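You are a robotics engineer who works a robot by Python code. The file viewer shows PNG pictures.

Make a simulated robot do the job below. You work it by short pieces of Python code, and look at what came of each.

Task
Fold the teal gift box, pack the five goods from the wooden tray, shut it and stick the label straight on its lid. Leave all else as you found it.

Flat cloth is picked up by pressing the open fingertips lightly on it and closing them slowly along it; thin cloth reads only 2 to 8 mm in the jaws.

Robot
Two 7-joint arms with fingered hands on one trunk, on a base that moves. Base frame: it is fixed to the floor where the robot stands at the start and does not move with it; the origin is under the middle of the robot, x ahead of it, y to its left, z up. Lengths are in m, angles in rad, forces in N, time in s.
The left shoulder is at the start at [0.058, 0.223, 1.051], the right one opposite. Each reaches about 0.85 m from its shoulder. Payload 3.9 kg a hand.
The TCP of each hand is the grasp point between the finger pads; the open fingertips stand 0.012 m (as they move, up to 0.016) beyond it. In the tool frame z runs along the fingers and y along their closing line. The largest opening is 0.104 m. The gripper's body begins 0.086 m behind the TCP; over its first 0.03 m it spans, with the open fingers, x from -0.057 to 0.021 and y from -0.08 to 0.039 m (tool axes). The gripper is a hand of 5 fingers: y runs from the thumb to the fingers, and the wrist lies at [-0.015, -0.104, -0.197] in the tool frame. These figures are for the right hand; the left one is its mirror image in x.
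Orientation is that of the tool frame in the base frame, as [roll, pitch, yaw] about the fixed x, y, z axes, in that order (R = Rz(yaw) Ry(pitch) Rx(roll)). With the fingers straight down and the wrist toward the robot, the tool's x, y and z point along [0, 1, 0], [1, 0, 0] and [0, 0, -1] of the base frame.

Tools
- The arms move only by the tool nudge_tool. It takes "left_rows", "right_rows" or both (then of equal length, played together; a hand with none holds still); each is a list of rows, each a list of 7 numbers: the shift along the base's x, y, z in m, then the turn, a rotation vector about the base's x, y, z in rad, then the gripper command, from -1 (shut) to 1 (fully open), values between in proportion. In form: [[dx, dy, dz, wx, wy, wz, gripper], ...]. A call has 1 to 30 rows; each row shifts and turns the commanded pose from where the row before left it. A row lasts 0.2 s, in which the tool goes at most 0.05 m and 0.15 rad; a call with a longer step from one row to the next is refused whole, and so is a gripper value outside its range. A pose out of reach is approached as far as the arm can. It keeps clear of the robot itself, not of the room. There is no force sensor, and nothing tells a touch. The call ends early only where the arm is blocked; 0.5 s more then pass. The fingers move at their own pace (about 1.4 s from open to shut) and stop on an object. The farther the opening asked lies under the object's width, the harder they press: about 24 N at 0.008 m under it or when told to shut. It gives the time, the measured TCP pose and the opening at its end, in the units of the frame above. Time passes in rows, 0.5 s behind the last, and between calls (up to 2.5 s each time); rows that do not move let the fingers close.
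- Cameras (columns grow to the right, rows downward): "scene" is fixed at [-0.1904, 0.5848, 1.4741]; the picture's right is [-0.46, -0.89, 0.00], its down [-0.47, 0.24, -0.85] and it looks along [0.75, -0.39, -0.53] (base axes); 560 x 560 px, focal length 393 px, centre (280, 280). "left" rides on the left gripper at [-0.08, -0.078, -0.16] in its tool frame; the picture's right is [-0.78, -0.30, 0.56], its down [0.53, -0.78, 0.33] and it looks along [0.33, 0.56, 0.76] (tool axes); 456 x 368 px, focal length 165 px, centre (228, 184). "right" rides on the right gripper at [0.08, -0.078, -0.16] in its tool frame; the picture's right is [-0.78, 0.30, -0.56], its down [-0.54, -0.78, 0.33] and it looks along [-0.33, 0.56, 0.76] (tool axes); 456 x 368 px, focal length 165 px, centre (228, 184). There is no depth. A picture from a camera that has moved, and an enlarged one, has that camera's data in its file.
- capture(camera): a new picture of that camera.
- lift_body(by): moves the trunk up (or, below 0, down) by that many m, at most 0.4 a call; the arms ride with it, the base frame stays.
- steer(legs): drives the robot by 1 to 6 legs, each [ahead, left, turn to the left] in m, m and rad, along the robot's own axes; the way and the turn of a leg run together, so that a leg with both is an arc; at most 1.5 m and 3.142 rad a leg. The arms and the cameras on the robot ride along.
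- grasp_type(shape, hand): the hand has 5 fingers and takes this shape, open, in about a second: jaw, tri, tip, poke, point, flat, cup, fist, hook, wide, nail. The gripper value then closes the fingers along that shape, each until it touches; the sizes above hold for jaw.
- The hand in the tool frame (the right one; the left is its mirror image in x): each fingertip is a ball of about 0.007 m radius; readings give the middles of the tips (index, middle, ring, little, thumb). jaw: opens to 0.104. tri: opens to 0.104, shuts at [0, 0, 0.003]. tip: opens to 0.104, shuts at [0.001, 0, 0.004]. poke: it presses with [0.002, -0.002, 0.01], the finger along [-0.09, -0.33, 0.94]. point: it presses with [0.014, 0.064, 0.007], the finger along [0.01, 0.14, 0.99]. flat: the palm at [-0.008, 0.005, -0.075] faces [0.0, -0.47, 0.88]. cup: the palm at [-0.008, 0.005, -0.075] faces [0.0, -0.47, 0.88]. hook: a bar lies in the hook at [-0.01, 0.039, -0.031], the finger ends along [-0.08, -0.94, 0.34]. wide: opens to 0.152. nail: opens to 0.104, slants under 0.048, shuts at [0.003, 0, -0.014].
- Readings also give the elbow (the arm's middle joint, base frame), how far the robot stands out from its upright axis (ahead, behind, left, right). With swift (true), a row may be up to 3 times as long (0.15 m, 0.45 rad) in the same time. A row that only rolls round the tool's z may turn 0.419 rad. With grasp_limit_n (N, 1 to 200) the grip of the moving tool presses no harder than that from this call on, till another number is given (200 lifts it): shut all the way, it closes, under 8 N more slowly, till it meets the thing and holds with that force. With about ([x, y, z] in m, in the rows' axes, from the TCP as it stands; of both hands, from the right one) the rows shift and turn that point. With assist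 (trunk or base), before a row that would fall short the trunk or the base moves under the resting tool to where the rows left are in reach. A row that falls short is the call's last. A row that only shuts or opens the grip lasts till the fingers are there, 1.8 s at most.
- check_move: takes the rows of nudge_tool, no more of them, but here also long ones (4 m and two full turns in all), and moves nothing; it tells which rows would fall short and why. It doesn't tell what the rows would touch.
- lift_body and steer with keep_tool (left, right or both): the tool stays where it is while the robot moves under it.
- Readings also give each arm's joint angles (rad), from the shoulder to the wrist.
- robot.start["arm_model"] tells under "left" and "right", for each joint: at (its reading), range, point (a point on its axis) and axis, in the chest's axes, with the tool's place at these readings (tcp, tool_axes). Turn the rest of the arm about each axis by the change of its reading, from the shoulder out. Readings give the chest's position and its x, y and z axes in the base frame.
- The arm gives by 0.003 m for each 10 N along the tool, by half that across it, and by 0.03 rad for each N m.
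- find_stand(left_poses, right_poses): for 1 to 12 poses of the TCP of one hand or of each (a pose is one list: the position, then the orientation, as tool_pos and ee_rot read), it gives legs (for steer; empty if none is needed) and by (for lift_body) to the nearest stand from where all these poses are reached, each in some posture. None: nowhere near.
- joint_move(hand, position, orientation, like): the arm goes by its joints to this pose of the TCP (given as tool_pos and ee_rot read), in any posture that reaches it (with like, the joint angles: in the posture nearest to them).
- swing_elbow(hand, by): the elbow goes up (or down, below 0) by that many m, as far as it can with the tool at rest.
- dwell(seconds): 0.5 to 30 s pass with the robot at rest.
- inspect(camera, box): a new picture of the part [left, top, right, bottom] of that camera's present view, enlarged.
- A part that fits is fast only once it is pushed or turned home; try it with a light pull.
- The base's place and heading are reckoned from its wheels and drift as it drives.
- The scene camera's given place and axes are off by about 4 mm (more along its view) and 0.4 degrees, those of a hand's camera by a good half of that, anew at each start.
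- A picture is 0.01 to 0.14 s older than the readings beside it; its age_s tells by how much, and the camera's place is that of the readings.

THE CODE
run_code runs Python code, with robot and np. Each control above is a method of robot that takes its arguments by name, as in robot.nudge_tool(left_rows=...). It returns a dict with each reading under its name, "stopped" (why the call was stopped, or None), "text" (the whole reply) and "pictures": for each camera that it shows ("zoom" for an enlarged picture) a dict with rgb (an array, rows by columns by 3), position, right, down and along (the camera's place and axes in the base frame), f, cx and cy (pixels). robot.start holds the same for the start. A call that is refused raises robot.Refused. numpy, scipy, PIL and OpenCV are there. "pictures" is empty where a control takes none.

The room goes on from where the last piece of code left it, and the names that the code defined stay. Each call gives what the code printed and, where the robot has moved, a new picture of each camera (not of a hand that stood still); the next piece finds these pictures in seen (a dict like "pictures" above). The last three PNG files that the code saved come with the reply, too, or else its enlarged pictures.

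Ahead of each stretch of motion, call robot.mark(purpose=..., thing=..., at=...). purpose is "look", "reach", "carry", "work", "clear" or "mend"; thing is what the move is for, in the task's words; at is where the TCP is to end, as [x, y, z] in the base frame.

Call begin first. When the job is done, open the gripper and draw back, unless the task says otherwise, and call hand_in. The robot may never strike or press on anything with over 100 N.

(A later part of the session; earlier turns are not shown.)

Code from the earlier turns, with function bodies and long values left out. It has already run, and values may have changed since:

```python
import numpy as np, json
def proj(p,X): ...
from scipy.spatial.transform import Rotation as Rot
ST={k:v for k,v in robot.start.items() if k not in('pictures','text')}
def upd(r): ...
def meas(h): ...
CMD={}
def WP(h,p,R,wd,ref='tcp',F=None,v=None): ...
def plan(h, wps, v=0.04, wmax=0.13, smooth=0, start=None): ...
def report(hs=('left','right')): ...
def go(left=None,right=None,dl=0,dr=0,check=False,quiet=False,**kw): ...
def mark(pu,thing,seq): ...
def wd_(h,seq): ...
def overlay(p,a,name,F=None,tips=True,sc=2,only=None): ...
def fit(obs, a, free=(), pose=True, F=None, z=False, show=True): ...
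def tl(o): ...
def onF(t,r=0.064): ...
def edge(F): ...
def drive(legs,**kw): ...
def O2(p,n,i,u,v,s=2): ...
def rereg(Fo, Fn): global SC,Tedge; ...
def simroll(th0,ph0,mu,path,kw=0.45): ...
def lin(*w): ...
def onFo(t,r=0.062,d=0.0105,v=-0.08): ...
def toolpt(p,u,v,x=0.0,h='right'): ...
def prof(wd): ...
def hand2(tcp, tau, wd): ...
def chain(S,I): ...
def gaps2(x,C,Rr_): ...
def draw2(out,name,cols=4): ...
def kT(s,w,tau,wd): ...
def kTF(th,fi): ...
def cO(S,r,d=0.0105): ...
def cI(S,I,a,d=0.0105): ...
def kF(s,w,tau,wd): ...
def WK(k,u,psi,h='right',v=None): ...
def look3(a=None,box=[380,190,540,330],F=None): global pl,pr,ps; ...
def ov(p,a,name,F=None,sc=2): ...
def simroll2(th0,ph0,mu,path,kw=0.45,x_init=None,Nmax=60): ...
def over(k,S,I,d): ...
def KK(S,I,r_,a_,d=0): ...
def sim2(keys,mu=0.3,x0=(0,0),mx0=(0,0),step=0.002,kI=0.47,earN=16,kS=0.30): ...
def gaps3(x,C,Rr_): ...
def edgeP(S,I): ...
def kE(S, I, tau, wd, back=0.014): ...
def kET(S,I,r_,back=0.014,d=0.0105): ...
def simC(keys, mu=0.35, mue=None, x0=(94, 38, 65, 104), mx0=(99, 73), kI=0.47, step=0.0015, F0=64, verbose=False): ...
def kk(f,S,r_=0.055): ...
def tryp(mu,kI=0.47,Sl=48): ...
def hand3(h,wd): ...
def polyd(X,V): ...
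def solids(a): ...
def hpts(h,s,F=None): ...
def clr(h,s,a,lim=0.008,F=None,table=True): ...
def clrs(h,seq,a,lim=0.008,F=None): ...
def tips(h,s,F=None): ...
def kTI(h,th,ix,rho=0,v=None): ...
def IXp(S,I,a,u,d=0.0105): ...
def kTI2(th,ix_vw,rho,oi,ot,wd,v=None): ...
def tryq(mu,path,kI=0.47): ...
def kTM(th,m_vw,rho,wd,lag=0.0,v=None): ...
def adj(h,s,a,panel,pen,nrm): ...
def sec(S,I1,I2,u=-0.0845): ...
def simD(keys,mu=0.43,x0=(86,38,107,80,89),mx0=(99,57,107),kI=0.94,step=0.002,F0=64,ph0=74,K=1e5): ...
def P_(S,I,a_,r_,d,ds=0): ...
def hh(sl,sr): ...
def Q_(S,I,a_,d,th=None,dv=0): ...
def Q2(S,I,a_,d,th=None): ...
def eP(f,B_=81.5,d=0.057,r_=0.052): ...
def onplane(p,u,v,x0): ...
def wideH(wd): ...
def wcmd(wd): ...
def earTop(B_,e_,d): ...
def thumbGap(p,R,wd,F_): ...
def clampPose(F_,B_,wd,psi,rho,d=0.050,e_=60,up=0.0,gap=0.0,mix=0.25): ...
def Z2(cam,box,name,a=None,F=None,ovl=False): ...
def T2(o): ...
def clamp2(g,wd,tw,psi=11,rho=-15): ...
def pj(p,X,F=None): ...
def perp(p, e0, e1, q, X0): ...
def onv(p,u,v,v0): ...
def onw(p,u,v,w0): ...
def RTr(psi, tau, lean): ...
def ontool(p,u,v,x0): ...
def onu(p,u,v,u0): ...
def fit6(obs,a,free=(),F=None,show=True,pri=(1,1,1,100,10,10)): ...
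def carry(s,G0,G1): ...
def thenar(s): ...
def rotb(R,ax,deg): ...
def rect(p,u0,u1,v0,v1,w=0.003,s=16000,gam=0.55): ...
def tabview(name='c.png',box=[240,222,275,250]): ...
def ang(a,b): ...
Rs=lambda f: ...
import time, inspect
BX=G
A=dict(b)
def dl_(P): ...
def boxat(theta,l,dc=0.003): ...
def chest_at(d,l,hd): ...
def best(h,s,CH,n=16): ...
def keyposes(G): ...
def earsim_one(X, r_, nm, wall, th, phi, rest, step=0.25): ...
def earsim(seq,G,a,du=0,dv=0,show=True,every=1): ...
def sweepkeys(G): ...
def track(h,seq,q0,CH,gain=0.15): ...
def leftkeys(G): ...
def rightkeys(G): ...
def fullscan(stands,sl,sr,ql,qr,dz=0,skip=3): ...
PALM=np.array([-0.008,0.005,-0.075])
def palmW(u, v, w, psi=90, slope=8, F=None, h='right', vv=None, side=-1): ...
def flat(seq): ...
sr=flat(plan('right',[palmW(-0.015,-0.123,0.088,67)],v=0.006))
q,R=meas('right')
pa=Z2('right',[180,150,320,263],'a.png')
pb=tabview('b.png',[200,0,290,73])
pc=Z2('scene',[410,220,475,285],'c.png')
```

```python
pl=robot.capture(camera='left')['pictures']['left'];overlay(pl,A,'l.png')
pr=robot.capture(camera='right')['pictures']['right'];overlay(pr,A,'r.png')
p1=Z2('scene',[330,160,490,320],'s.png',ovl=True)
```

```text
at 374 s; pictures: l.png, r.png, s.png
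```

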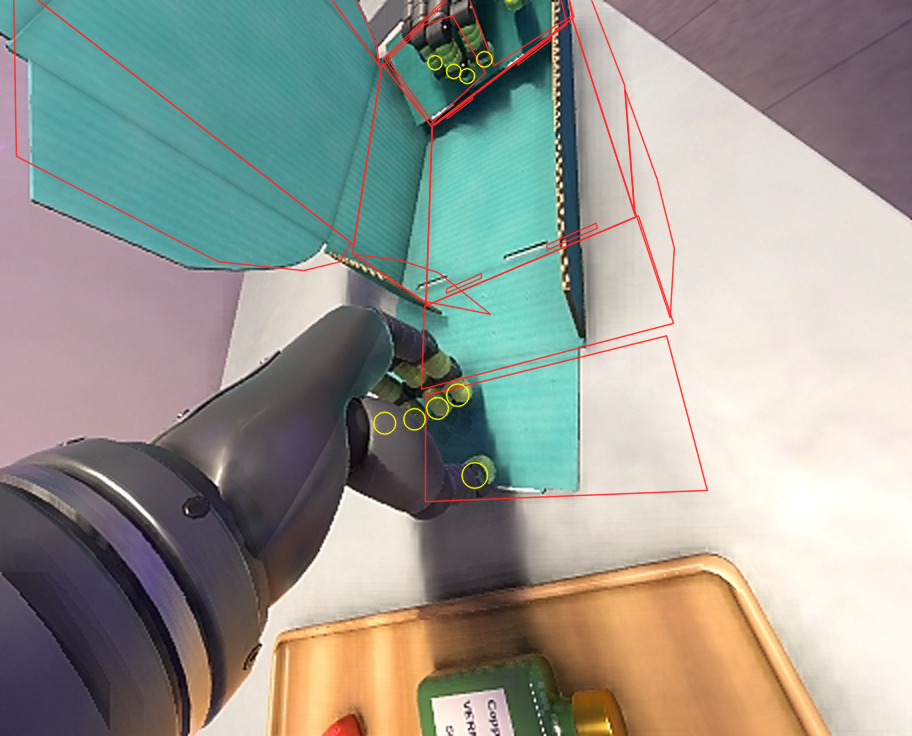

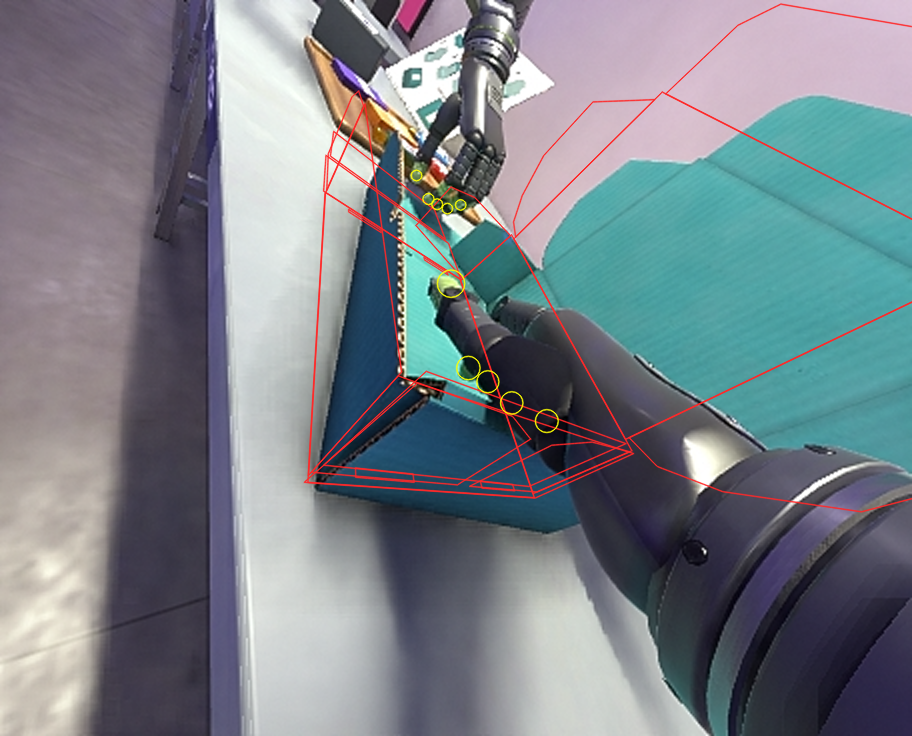

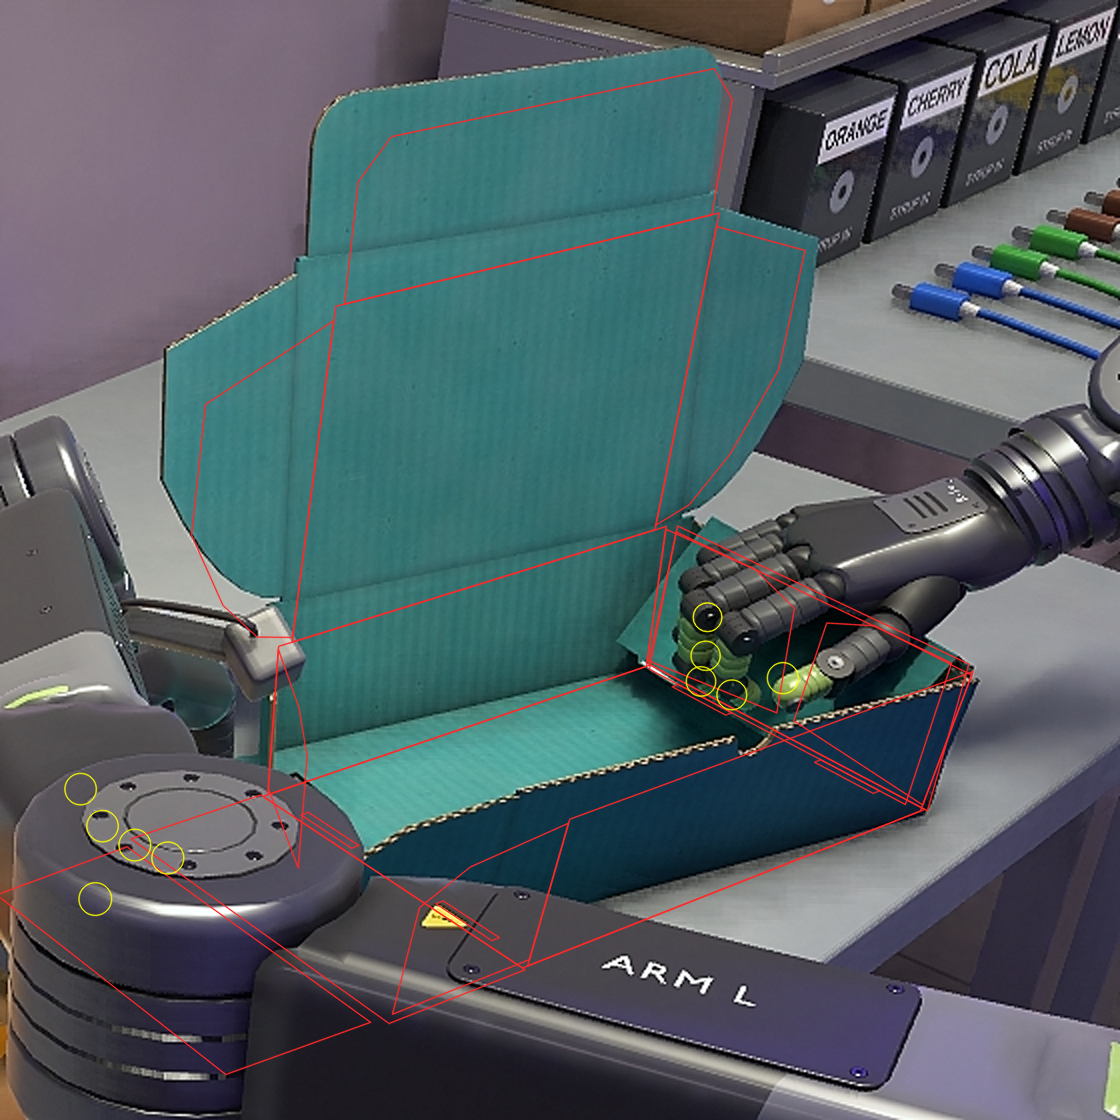

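```python
obs=[O2(pl,'IL',1,577,489),O2(pl,'slotL0','c',526,250),O2(pl,'slotL1','c',432,283),O2(pl,'eFL',1,582,337),O2(pl,'eBL',1,441,313),O2(pl,'fL',3,32,199),
     O2(p1,'lid',2,298,258),O2(p1,'fL',4,167,350),O2(p1,'fR',4,817,240),O2(p1,'F',3,974,678),O2(pr,'F',3,404,378),O2(pr,'SR',1,431,390),O2(pr,'SR',0,319,486),O2(p1,'IR',2,619,640)]
G,b=fit(obs,dict(A,IR=145),('F','B','eBL','lid','SR','IR'))
overlay(p1,b,'s.png',F=G);overlay(pl,b,'l.png',F=G)
for h in('left','right'):
    q,R=meas(h);print(h,np.round(G.b(q+np.array(ST[h+'_fingertips'])@R.T),4))
q,R=meas('right');print('palm',np.round(G.b(q+R@PALM),4))
```

```text
shift [ 0.0225 -0.0069  0.    ] turn -5.64 heading -2.88 {'F': np.float64(77.4), 'B': np.float64(87.8), 'eBL': np.float64(60.5), 'lid': np.float64(-0.5), 'SR': np.float64(86.5), 'IR': np.float64(157.7)} res mm [ 3.7  2.2 -2.3  2.8 -1.7  3.2  1.9  2.1  6.4  3.3 89.3 37.9  3.3  6.4  1.7  5.8 -0.9  0.3 -3.4 -0.9 -2.2 -3.8  3.7  2.6  3.8 -3.1 -1.9  4.6]
left [[-0.0103  0.2352  0.0261]
 [ 0.0047  0.2425  0.0262]
 [ 0.0209  0.2491  0.0287]
 [ 0.0335  0.2539  0.0423]
 [-0.0261  0.2827  0.0269]]
right [[-0.0255 -0.0668  0.0454]
 [-0.0058 -0.0669  0.0428]
 [ 0.0076 -0.081   0.0471]
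 [ 0.0239 -0.0947  0.0573]
 [-0.0647 -0.0516  0.077 ]]
palm [-0.0272 -0.1192  0.0927]
at 374 s; pictures: s.png, l.png
```

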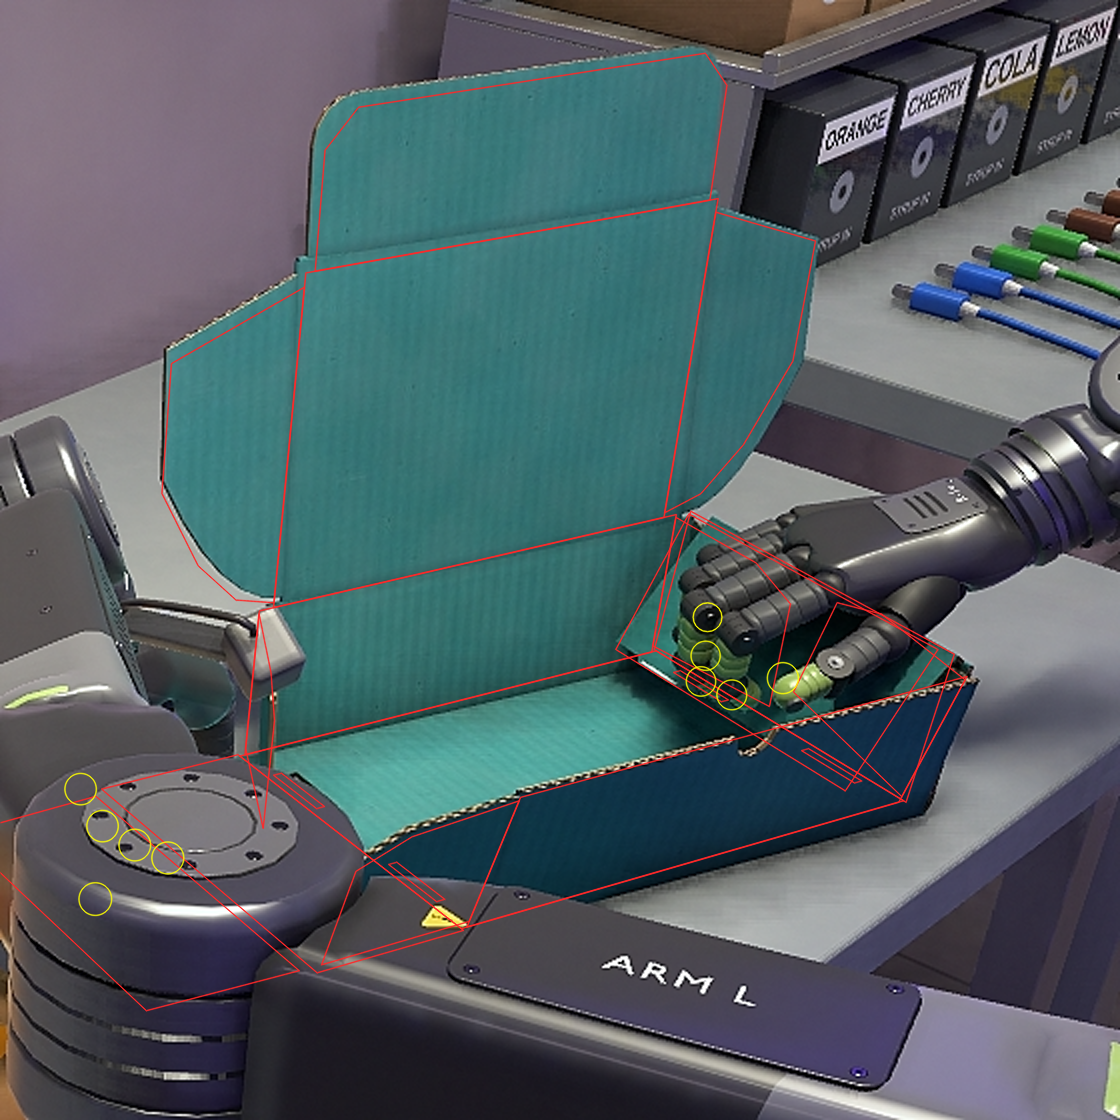

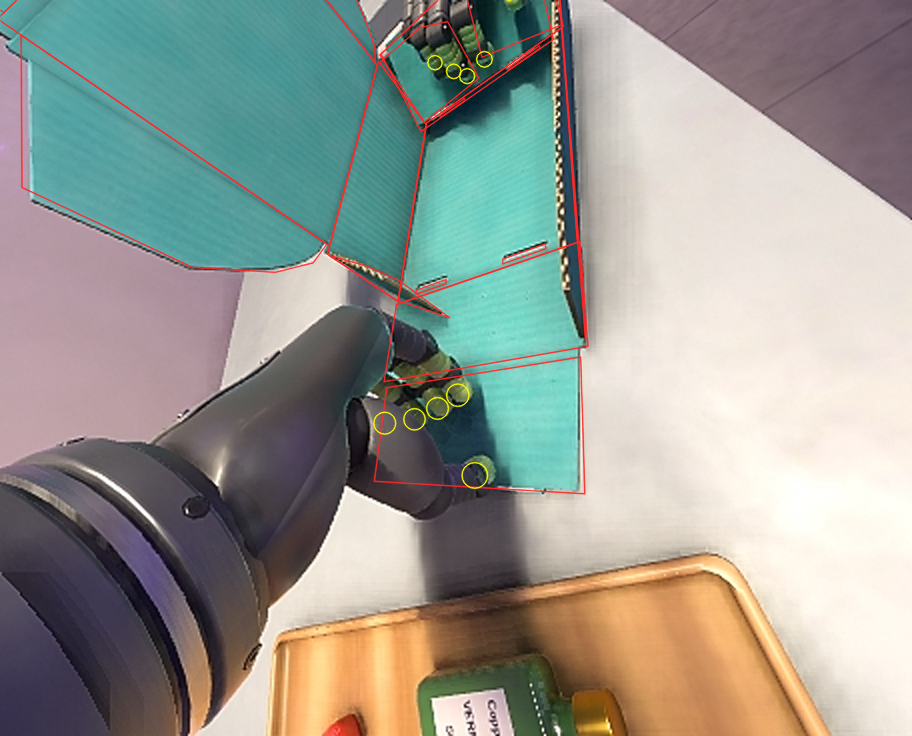

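```python
obs[5]=O2(pl,'fL',4,32,199);obs.append(O2(p1,'base',0,924,810))
G,b=fit(obs,dict(A,IR=145),('F','B','eBL','lid','SR','IR'))
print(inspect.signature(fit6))
try: G6,b6=fit6(obs,dict(A,IR=145),('F','B','eBL','lid','SR','IR'))
except Exception as e: print(e)
overlay(p1,b,'s.png',F=G)
for h in('left','right'):
    q,R=meas(h);print(h,np.round(G.b(q+np.array(ST[h+'_fingertips'])@R.T),4))
q,R=meas('right');print('palm',np.round(G.b(q+R@PALM),4))
```

```text
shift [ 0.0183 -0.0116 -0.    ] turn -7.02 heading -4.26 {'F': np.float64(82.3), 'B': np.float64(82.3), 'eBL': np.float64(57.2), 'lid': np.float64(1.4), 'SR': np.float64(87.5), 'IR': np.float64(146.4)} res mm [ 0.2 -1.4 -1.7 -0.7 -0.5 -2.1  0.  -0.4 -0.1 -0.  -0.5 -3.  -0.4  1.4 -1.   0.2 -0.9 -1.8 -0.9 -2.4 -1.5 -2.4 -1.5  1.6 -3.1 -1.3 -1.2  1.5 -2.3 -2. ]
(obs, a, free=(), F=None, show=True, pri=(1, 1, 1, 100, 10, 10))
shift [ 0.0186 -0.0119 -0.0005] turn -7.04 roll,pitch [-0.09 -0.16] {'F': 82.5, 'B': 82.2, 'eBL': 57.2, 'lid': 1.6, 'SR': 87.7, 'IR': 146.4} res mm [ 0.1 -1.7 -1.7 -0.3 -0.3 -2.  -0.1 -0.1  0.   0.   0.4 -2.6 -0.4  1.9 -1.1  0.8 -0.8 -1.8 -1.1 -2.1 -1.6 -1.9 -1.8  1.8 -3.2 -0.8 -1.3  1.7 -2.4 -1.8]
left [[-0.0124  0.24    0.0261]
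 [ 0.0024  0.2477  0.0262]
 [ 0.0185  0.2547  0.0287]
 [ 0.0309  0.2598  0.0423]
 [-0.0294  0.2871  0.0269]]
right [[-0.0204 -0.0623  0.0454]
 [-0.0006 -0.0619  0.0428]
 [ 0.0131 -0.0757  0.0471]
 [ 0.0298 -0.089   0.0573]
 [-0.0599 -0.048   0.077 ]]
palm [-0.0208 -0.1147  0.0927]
at 374 s; pictures: s.png
```

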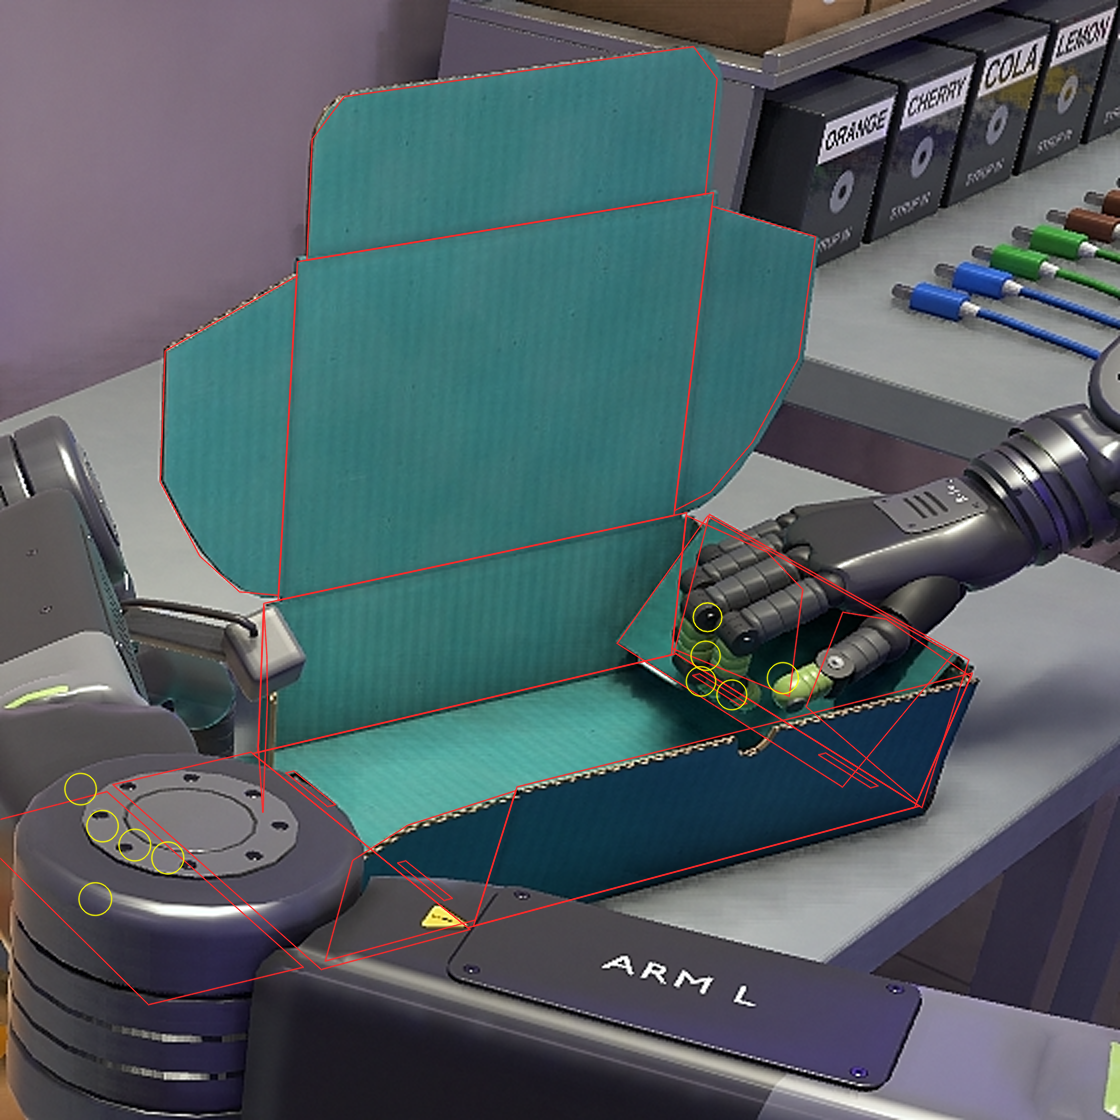

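```python
BX=G;A=dict(b)
Rl=BX.R.T@CMD['left'][1]
sl=plan('left',[WP('left',[0.018,0.252,0.018],Rl,0.035,v=0.015),WP('left',[0.018,0.252,0.0075],Rl,0.035,v=0.006)])
mark('mend','right wall of the teal gift box (hold the box by its left panel)',sl)
go(left=sl,quiet=True)
s=CMD['right'];sr=[(s[0],s[1],w) for w in np.linspace(0.104,0.052,6)[1:]]
mark('mend','inner right wall',sr)
go(right=sr,grasp_limit_n=24)
def hooklook():
    global pa,pb,pc
    q,R=meas('right');print(np.round(BX.b(q+np.array(ST['right_fingertips'])@R.T),4).tolist(),'palm',np.round(BX.b(q+R@PALM),4))
    pa=Z2('right',[170,150,310,263],'a.png')
    pl=robot.capture(camera='left')['pictures']['left'];c=proj(pl,BX.w([0,-0.12,0.012]))[0];t=max(0,int(c[1]-38))
    pb=tabview('b.png',[int(c[0]-45),t,int(c[0]+45),t+73])
    pc=Z2('scene',[410,220,475,285],'c.png')
hooklook()
```

```text
left tcp [0.0168 0.2507 0.0138] err mm [-1.2 -1.3  6.3] rot deg [-0.2 -0.1  0.2] w 0.0345 elbow [-0.313  0.427  0.227] q [1.641, 0.637, -1.501, 0.853, 2.0, -1.087, -0.909]
    idx [0.022  0.2275 0.0102] mid [0.0377 0.2339 0.01  ] thumb [0.0058 0.2732 0.0107]
right tcp [-0.0188 -0.0925  0.0202] err mm [-1.3  0.1  4.5] rot deg [-0.5  0.2  0.6] w 0.0242 elbow [-0.358 -0.262  0.136] q [1.326, 0.229, -0.578, 0.691, 1.56, -1.361, -1.299]
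    idx [-0.0282 -0.0886  0.0531] mid [-0.0094 -0.091   0.0501] thumb [-0.0622 -0.0493  0.0729]
t 377.3 chest [-0.0465, -0.2382, 1.0594]
[[-0.0282, -0.0886, 0.0531], [-0.0094, -0.091, 0.0501], [0.0069, -0.0973, 0.0551], [0.0233, -0.1043, 0.0624], [-0.0622, -0.0493, 0.0729]] palm [-0.0204 -0.114   0.0927]
at 377 s; pictures: scene, right, left, a.png, b.png, c.png
```

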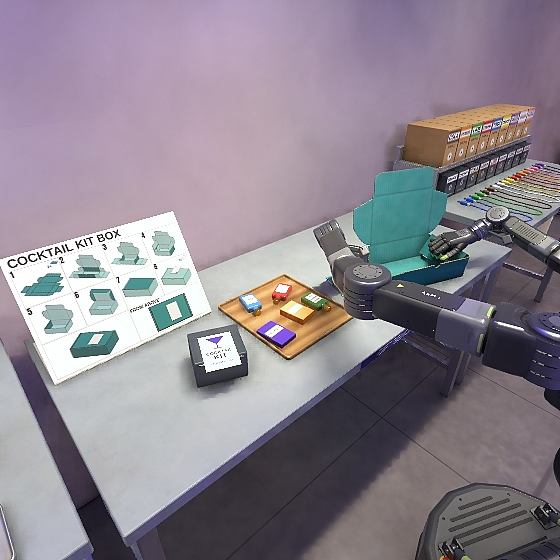

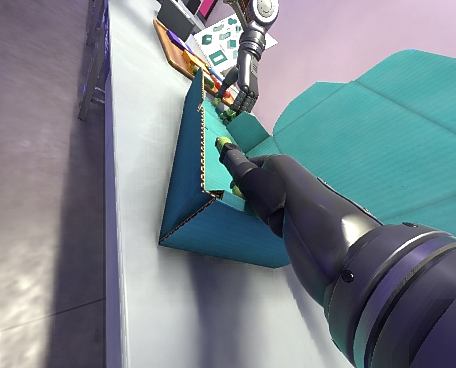

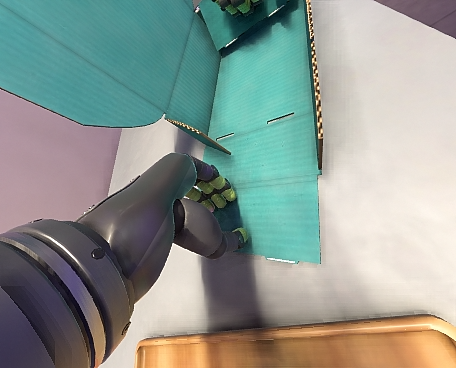

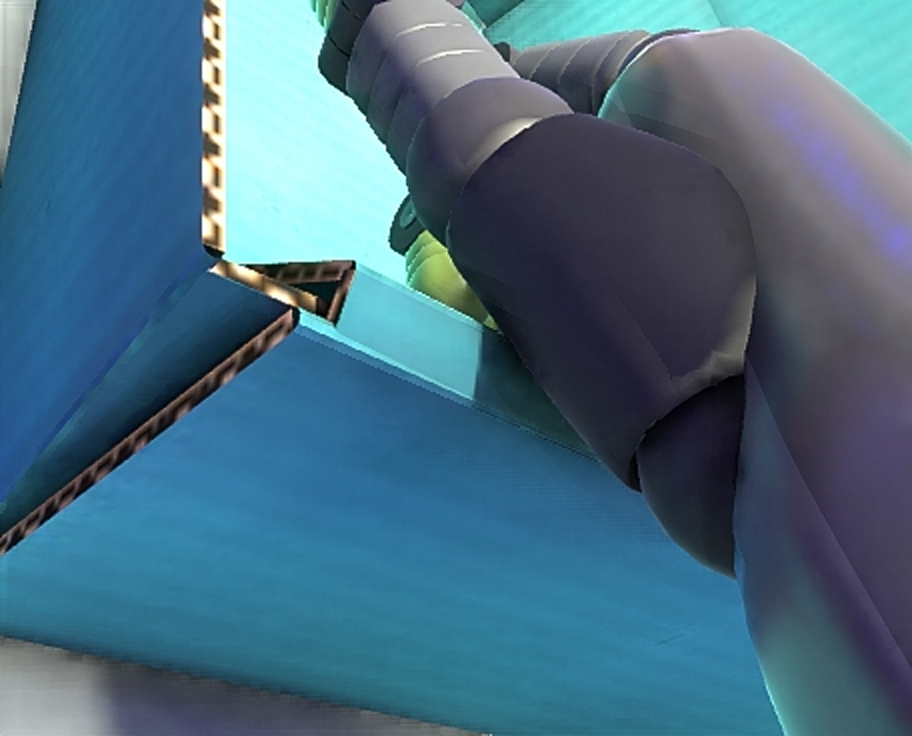

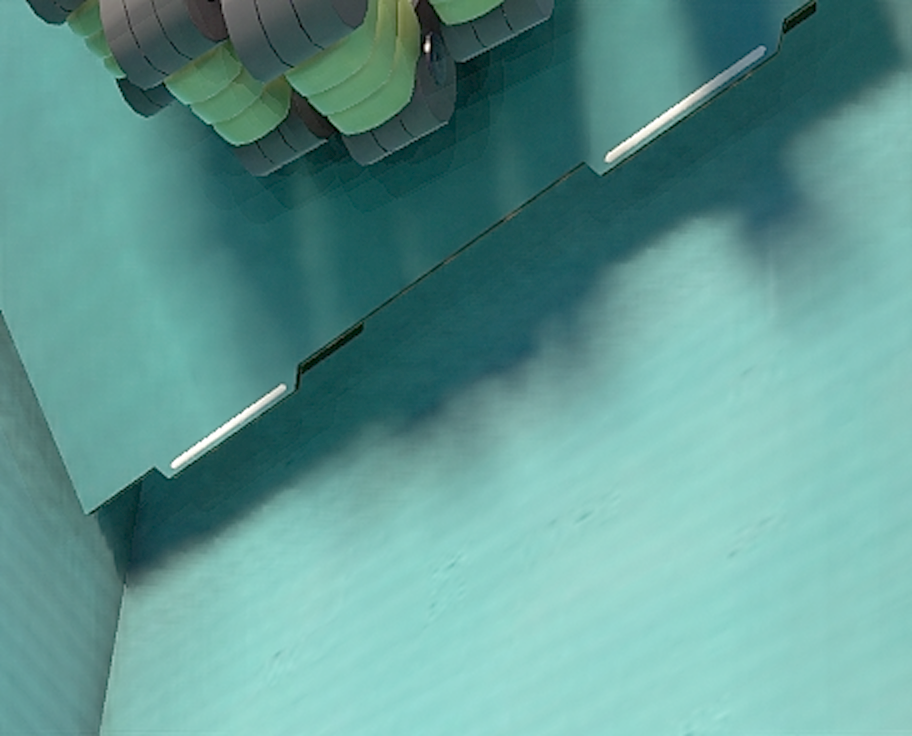

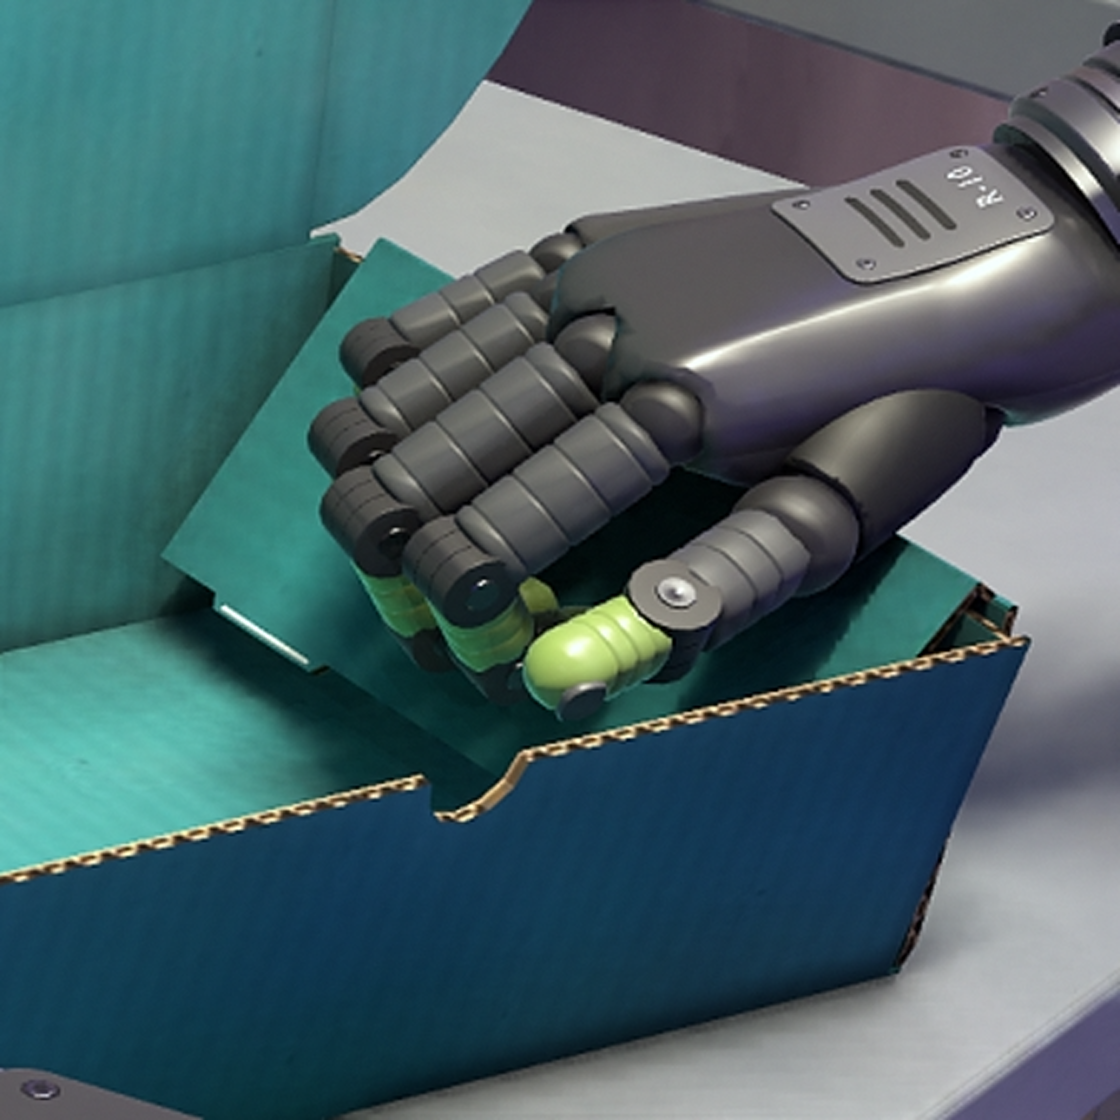

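```python
def rotabout(s,C,ax,deg,sh=(0,0,0)):
    Rw=BX.R@Rot.from_euler(ax,np.radians(deg)).as_matrix()@BX.R.T;Cw=BX.w(C)
    return (Cw+Rw@(s[0]-Cw)+BX.R@np.array(sh,float),Rw@s[1],s[2])
s=tuple(CMD['right']);C0=np.array([-0.045,-0.127,0.0855-0.0045])
sr=[rotabout(s,C0,'xz',[-20*t,6*t],(0,0.0025*t,0)) for t in np.linspace(0,1,7)[1:]]
wd_('right',sr);r=go(right=sr,check=True)
if 'every row' in r['text']:
    go(right=sr);hooklook()
```

```text
right wrist dist [0.608 0.608 0.608 0.608 0.608 0.608]
6 rows: every row is in reach
right fingertips at the last pose, as now bent (base frame): [[0.574, -0.444, 0.839], [0.593, -0.447, 0.837], [0.609, -0.452, 0.843], [0.626, -0.455, 0.853], [0.54, -0.401, 0.843]]
left tcp [0.0166 0.2503 0.014 ] err mm [-1.4 -1.7  6.5] rot deg [-0.3 -0.1  0.1] w 0.0359 elbow [-0.314  0.424  0.226] q [1.641, 0.639, -1.501, 0.859, 2.002, -1.084, -0.908]
    idx [0.0218 0.227  0.0104] mid [0.0375 0.2335 0.0102] thumb [0.0057 0.2728 0.0109]
right tcp [-0.019  -0.1093  0.0092] err mm [-0.4  2.4  1.3] rot deg [0.2 0.  0.3] w 0.0206 elbow [-0.345 -0.252  0.165] q [1.422, 0.202, -0.74, 0.686, 1.375, -1.428, -1.311]
    idx [-0.0309 -0.099   0.0441] mid [-0.013  -0.0996  0.0441] thumb [-0.0651 -0.0534  0.0455]
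t 379.1 chest [-0.0459, -0.238, 1.0594]
[[-0.0309, -0.099, 0.0441], [-0.013, -0.0996, 0.0441], [0.0059, -0.1001, 0.0464], [0.0223, -0.1021, 0.0532], [-0.0651, -0.0534, 0.0455]] palm [-0.0215 -0.1057  0.0847]
at 379 s; pictures: scene, right, a.png, b.png, c.png
```

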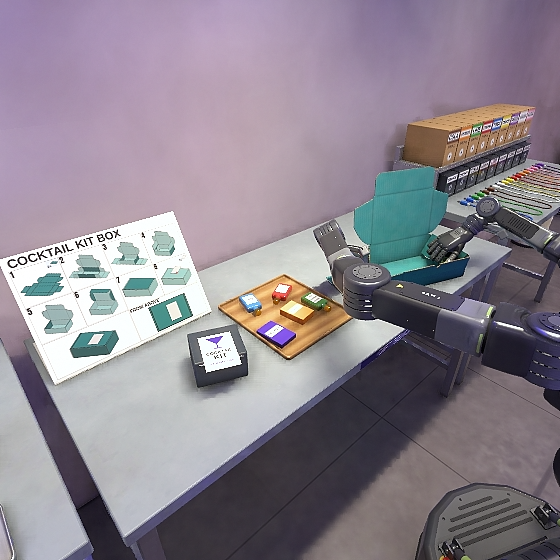

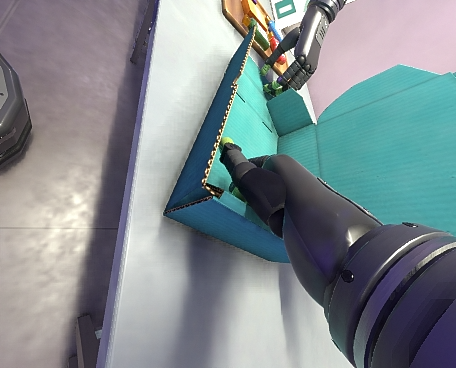

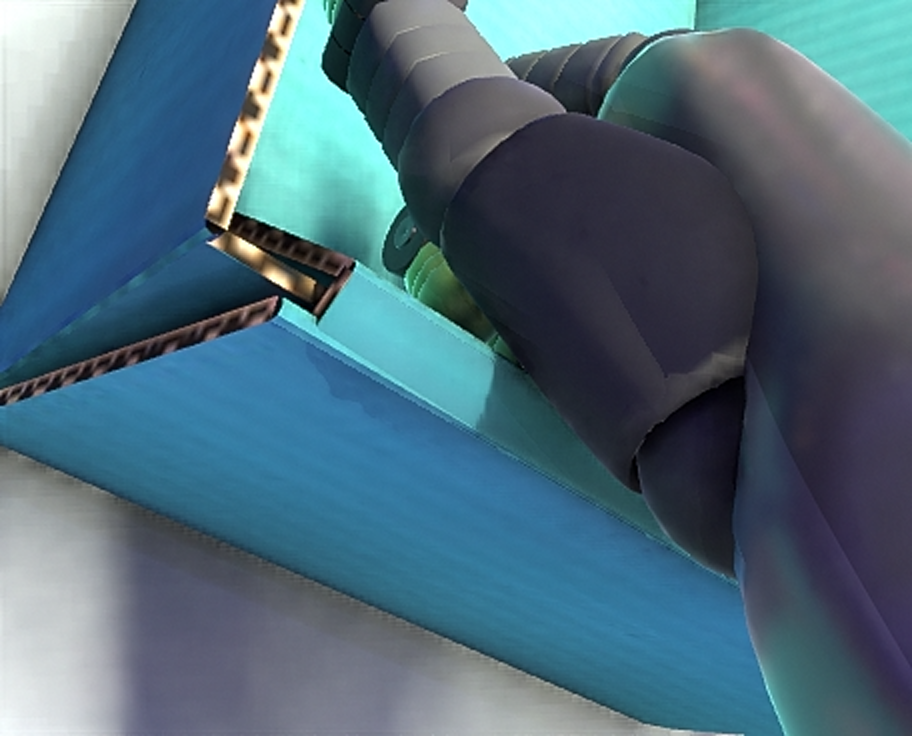

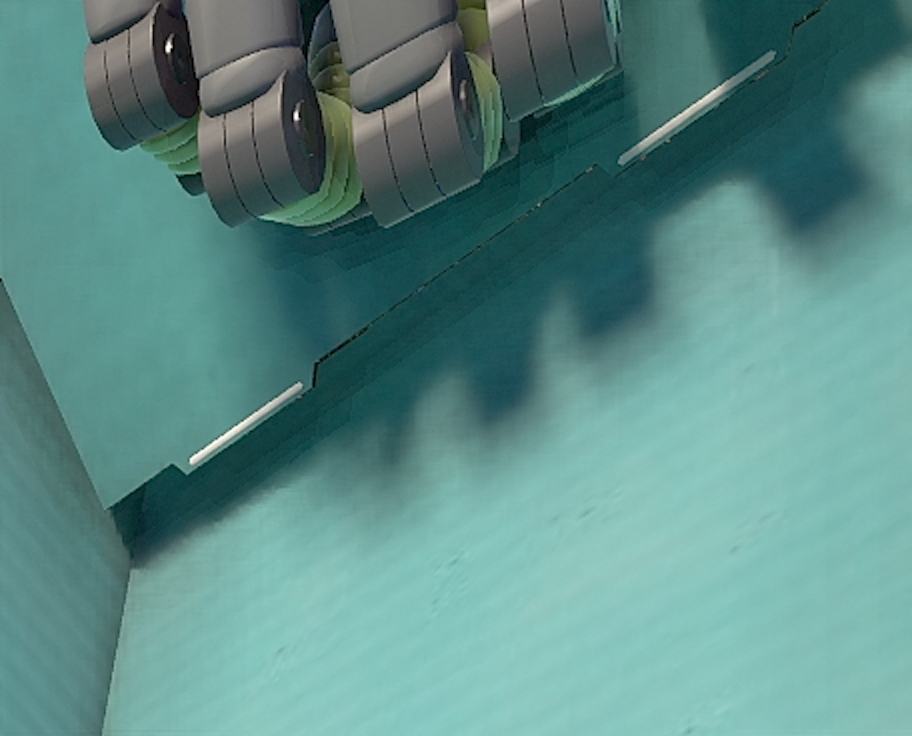

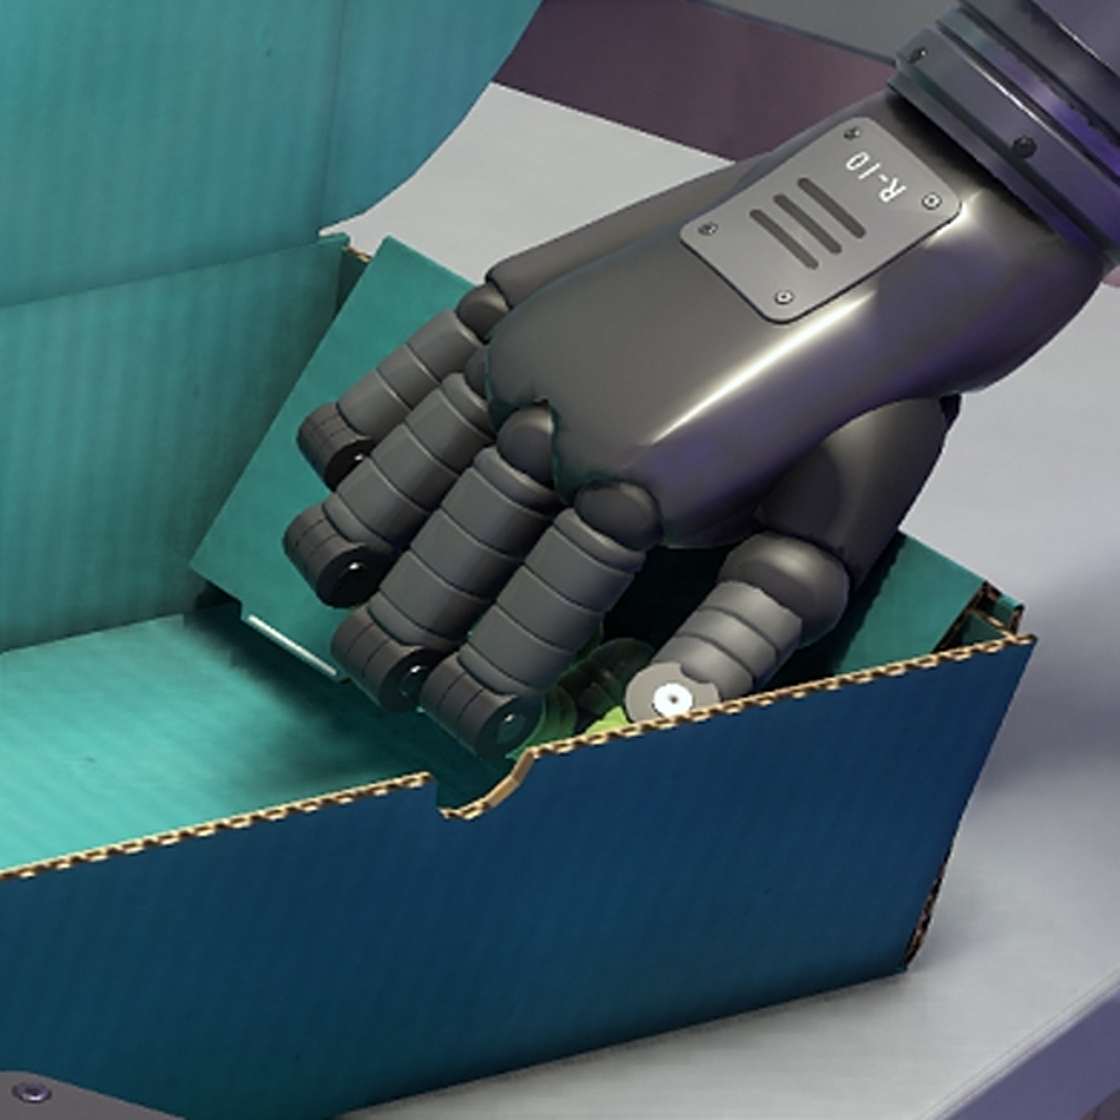

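```python
pz=Z2('left',[200,100,340,213],'a.png',ovl=True)
py=Z2('left',[190,0,330,113],'b.png',ovl=True)
```

```text
at 379 s; pictures: a.png, b.png
```

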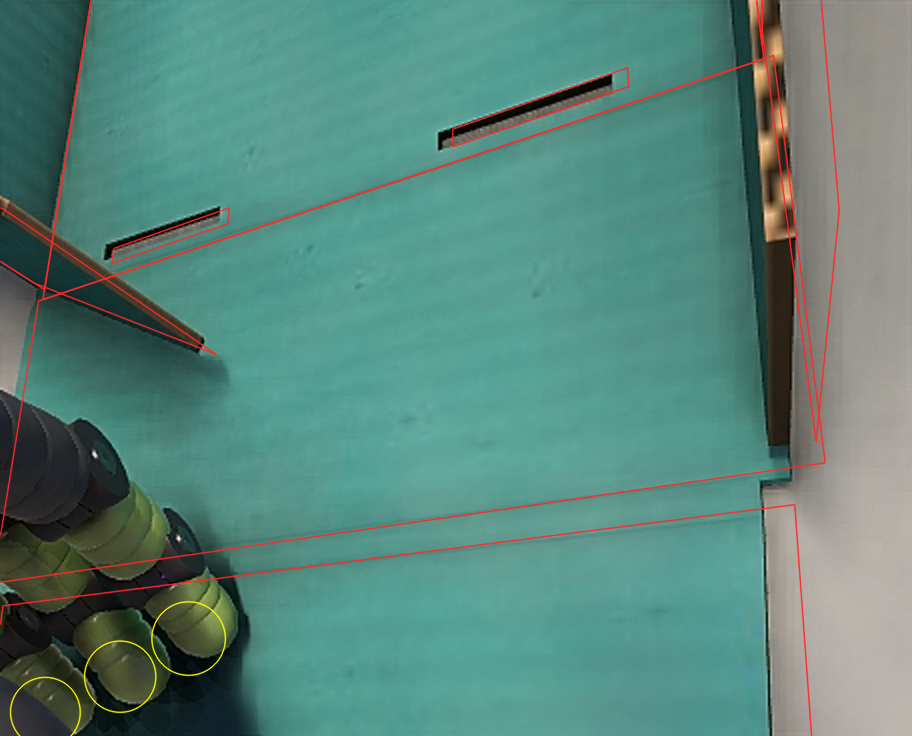

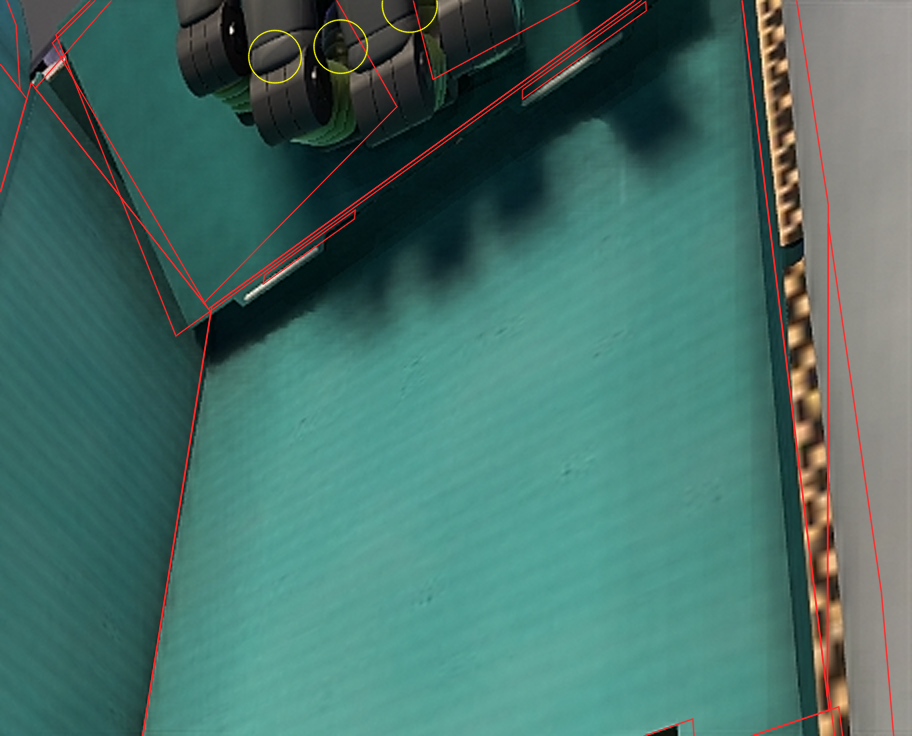

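```python
obs=[O2(pz,'slotL0','c',525,112),O2(pz,'slotL1','c',163,233),O2(pz,'SL',1,790,479),O2(pz,'eFL',2,770,240),O2(pz,'eBL',1,201,351),O2(py,'IR',2,194,326),
     O2(pc,'IR',2,192,567),O2(pc,'F',3,1030,638),O2(pc,'SR',1,1018,606),O2(pc,'base',0,903,964),O2(pc,'B',3,345,237),O2(pa,'SR',1,280,303),O2(pa,'F',3,225,228)]
G,b=fit(obs,A,('F','B','eBL','SR','IR'))
q,R=meas('right');print(np.round(G.b(q+np.array(ST['right_fingertips'])@R.T),4).tolist(),'palm',np.round(G.b(q+R@PALM),4),'n',np.round(G.R.T@R@[0,-0.47,0.88],2))
print(np.round(onu(pa,320,315,-0.080),4),np.round(onu(pa,354,264,-0.080),4),np.round(onu(pa,280,303,-0.0845),4))
```

```text
shift [ 0.0001 -0.0021 -0.    ] turn -1.29 heading -5.55 {'F': np.float64(83.9), 'B': np.float64(83.8), 'eBL': np.float64(56.7), 'SR': np.float64(87.6), 'IR': np.float64(154.3)} res mm [-0.7 -0.6 -0.8 -1.  -0.3 -1.9 -0.  -1.5  0.9  0.5  0.7 -0.6 -0.6  0.1 -2.4 -2.9 -0.1 -1.9 -1.4 -1.5 -0.5 -1.1 -3.2 -1.2 -2.2 -2.7]
[[-0.0288, -0.0976, 0.0441], [-0.0109, -0.0978, 0.0441], [0.008, -0.0978, 0.0464], [0.0244, -0.0995, 0.0532], [-0.0641, -0.0528, 0.0455]] palm [-0.0192 -0.1041  0.0847] n [ 0.08 -0.46 -0.88]
[-0.08   -0.1319  0.0824] [-0.08   -0.1274  0.0858] [-0.0845 -0.1329  0.0823]
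at 379 s; pictures: none, as the robot has not moved
```

```python
BX=G;A=dict(b)
def shifted(s,d,wd=None): return (s[0]+BX.R@np.array(d,float),s[1],s[2] if wd is None else wd)
s=tuple(CMD['right'])
sr=[shifted(s,d) for d in [(0,-0.002,0.003),(0,-0.005,0.005),(0,-0.008,0.006),(0,-0.011,0.007),(0,-0.014,0.0078),(0,-0.017,0.0085)]]
go(right=sr);hooklook()
```

```text
left tcp [0.0117 0.2524 0.0143] err mm [-0.5 -2.   6.8] rot deg [-0.5 -0.2  0.2] w 0.035 elbow [-0.324  0.419  0.226] q [1.639, 0.639, -1.499, 0.857, 2.002, -1.086, -0.909]
    idx [0.0174 0.2293 0.0108] mid [0.0329 0.2361 0.0106] thumb [0.0003 0.2735 0.0117]
right tcp [-0.0155 -0.1239  0.0172] err mm [0.8 3.2 0.8] rot deg [-0.3 -0.1  0.4] w 0.0206 elbow [-0.341 -0.264  0.169] q [1.435, 0.225, -0.731, 0.679, 1.379, -1.454, -1.333]
    idx [-0.0273 -0.1136  0.053 ] mid [-0.0092 -0.1128  0.0529] thumb [-0.0618 -0.0695  0.0525]
t 380.9 chest [-0.0452, -0.2388, 1.0584]
[[-0.0273, -0.1136, 0.053], [-0.0092, -0.1128, 0.0529], [0.0086, -0.1128, 0.054], [0.0255, -0.1154, 0.0612], [-0.0618, -0.0695, 0.0525]] palm [-0.0182 -0.1198  0.0926]
at 381 s; pictures: scene, right, a.png, b.png, c.png
```

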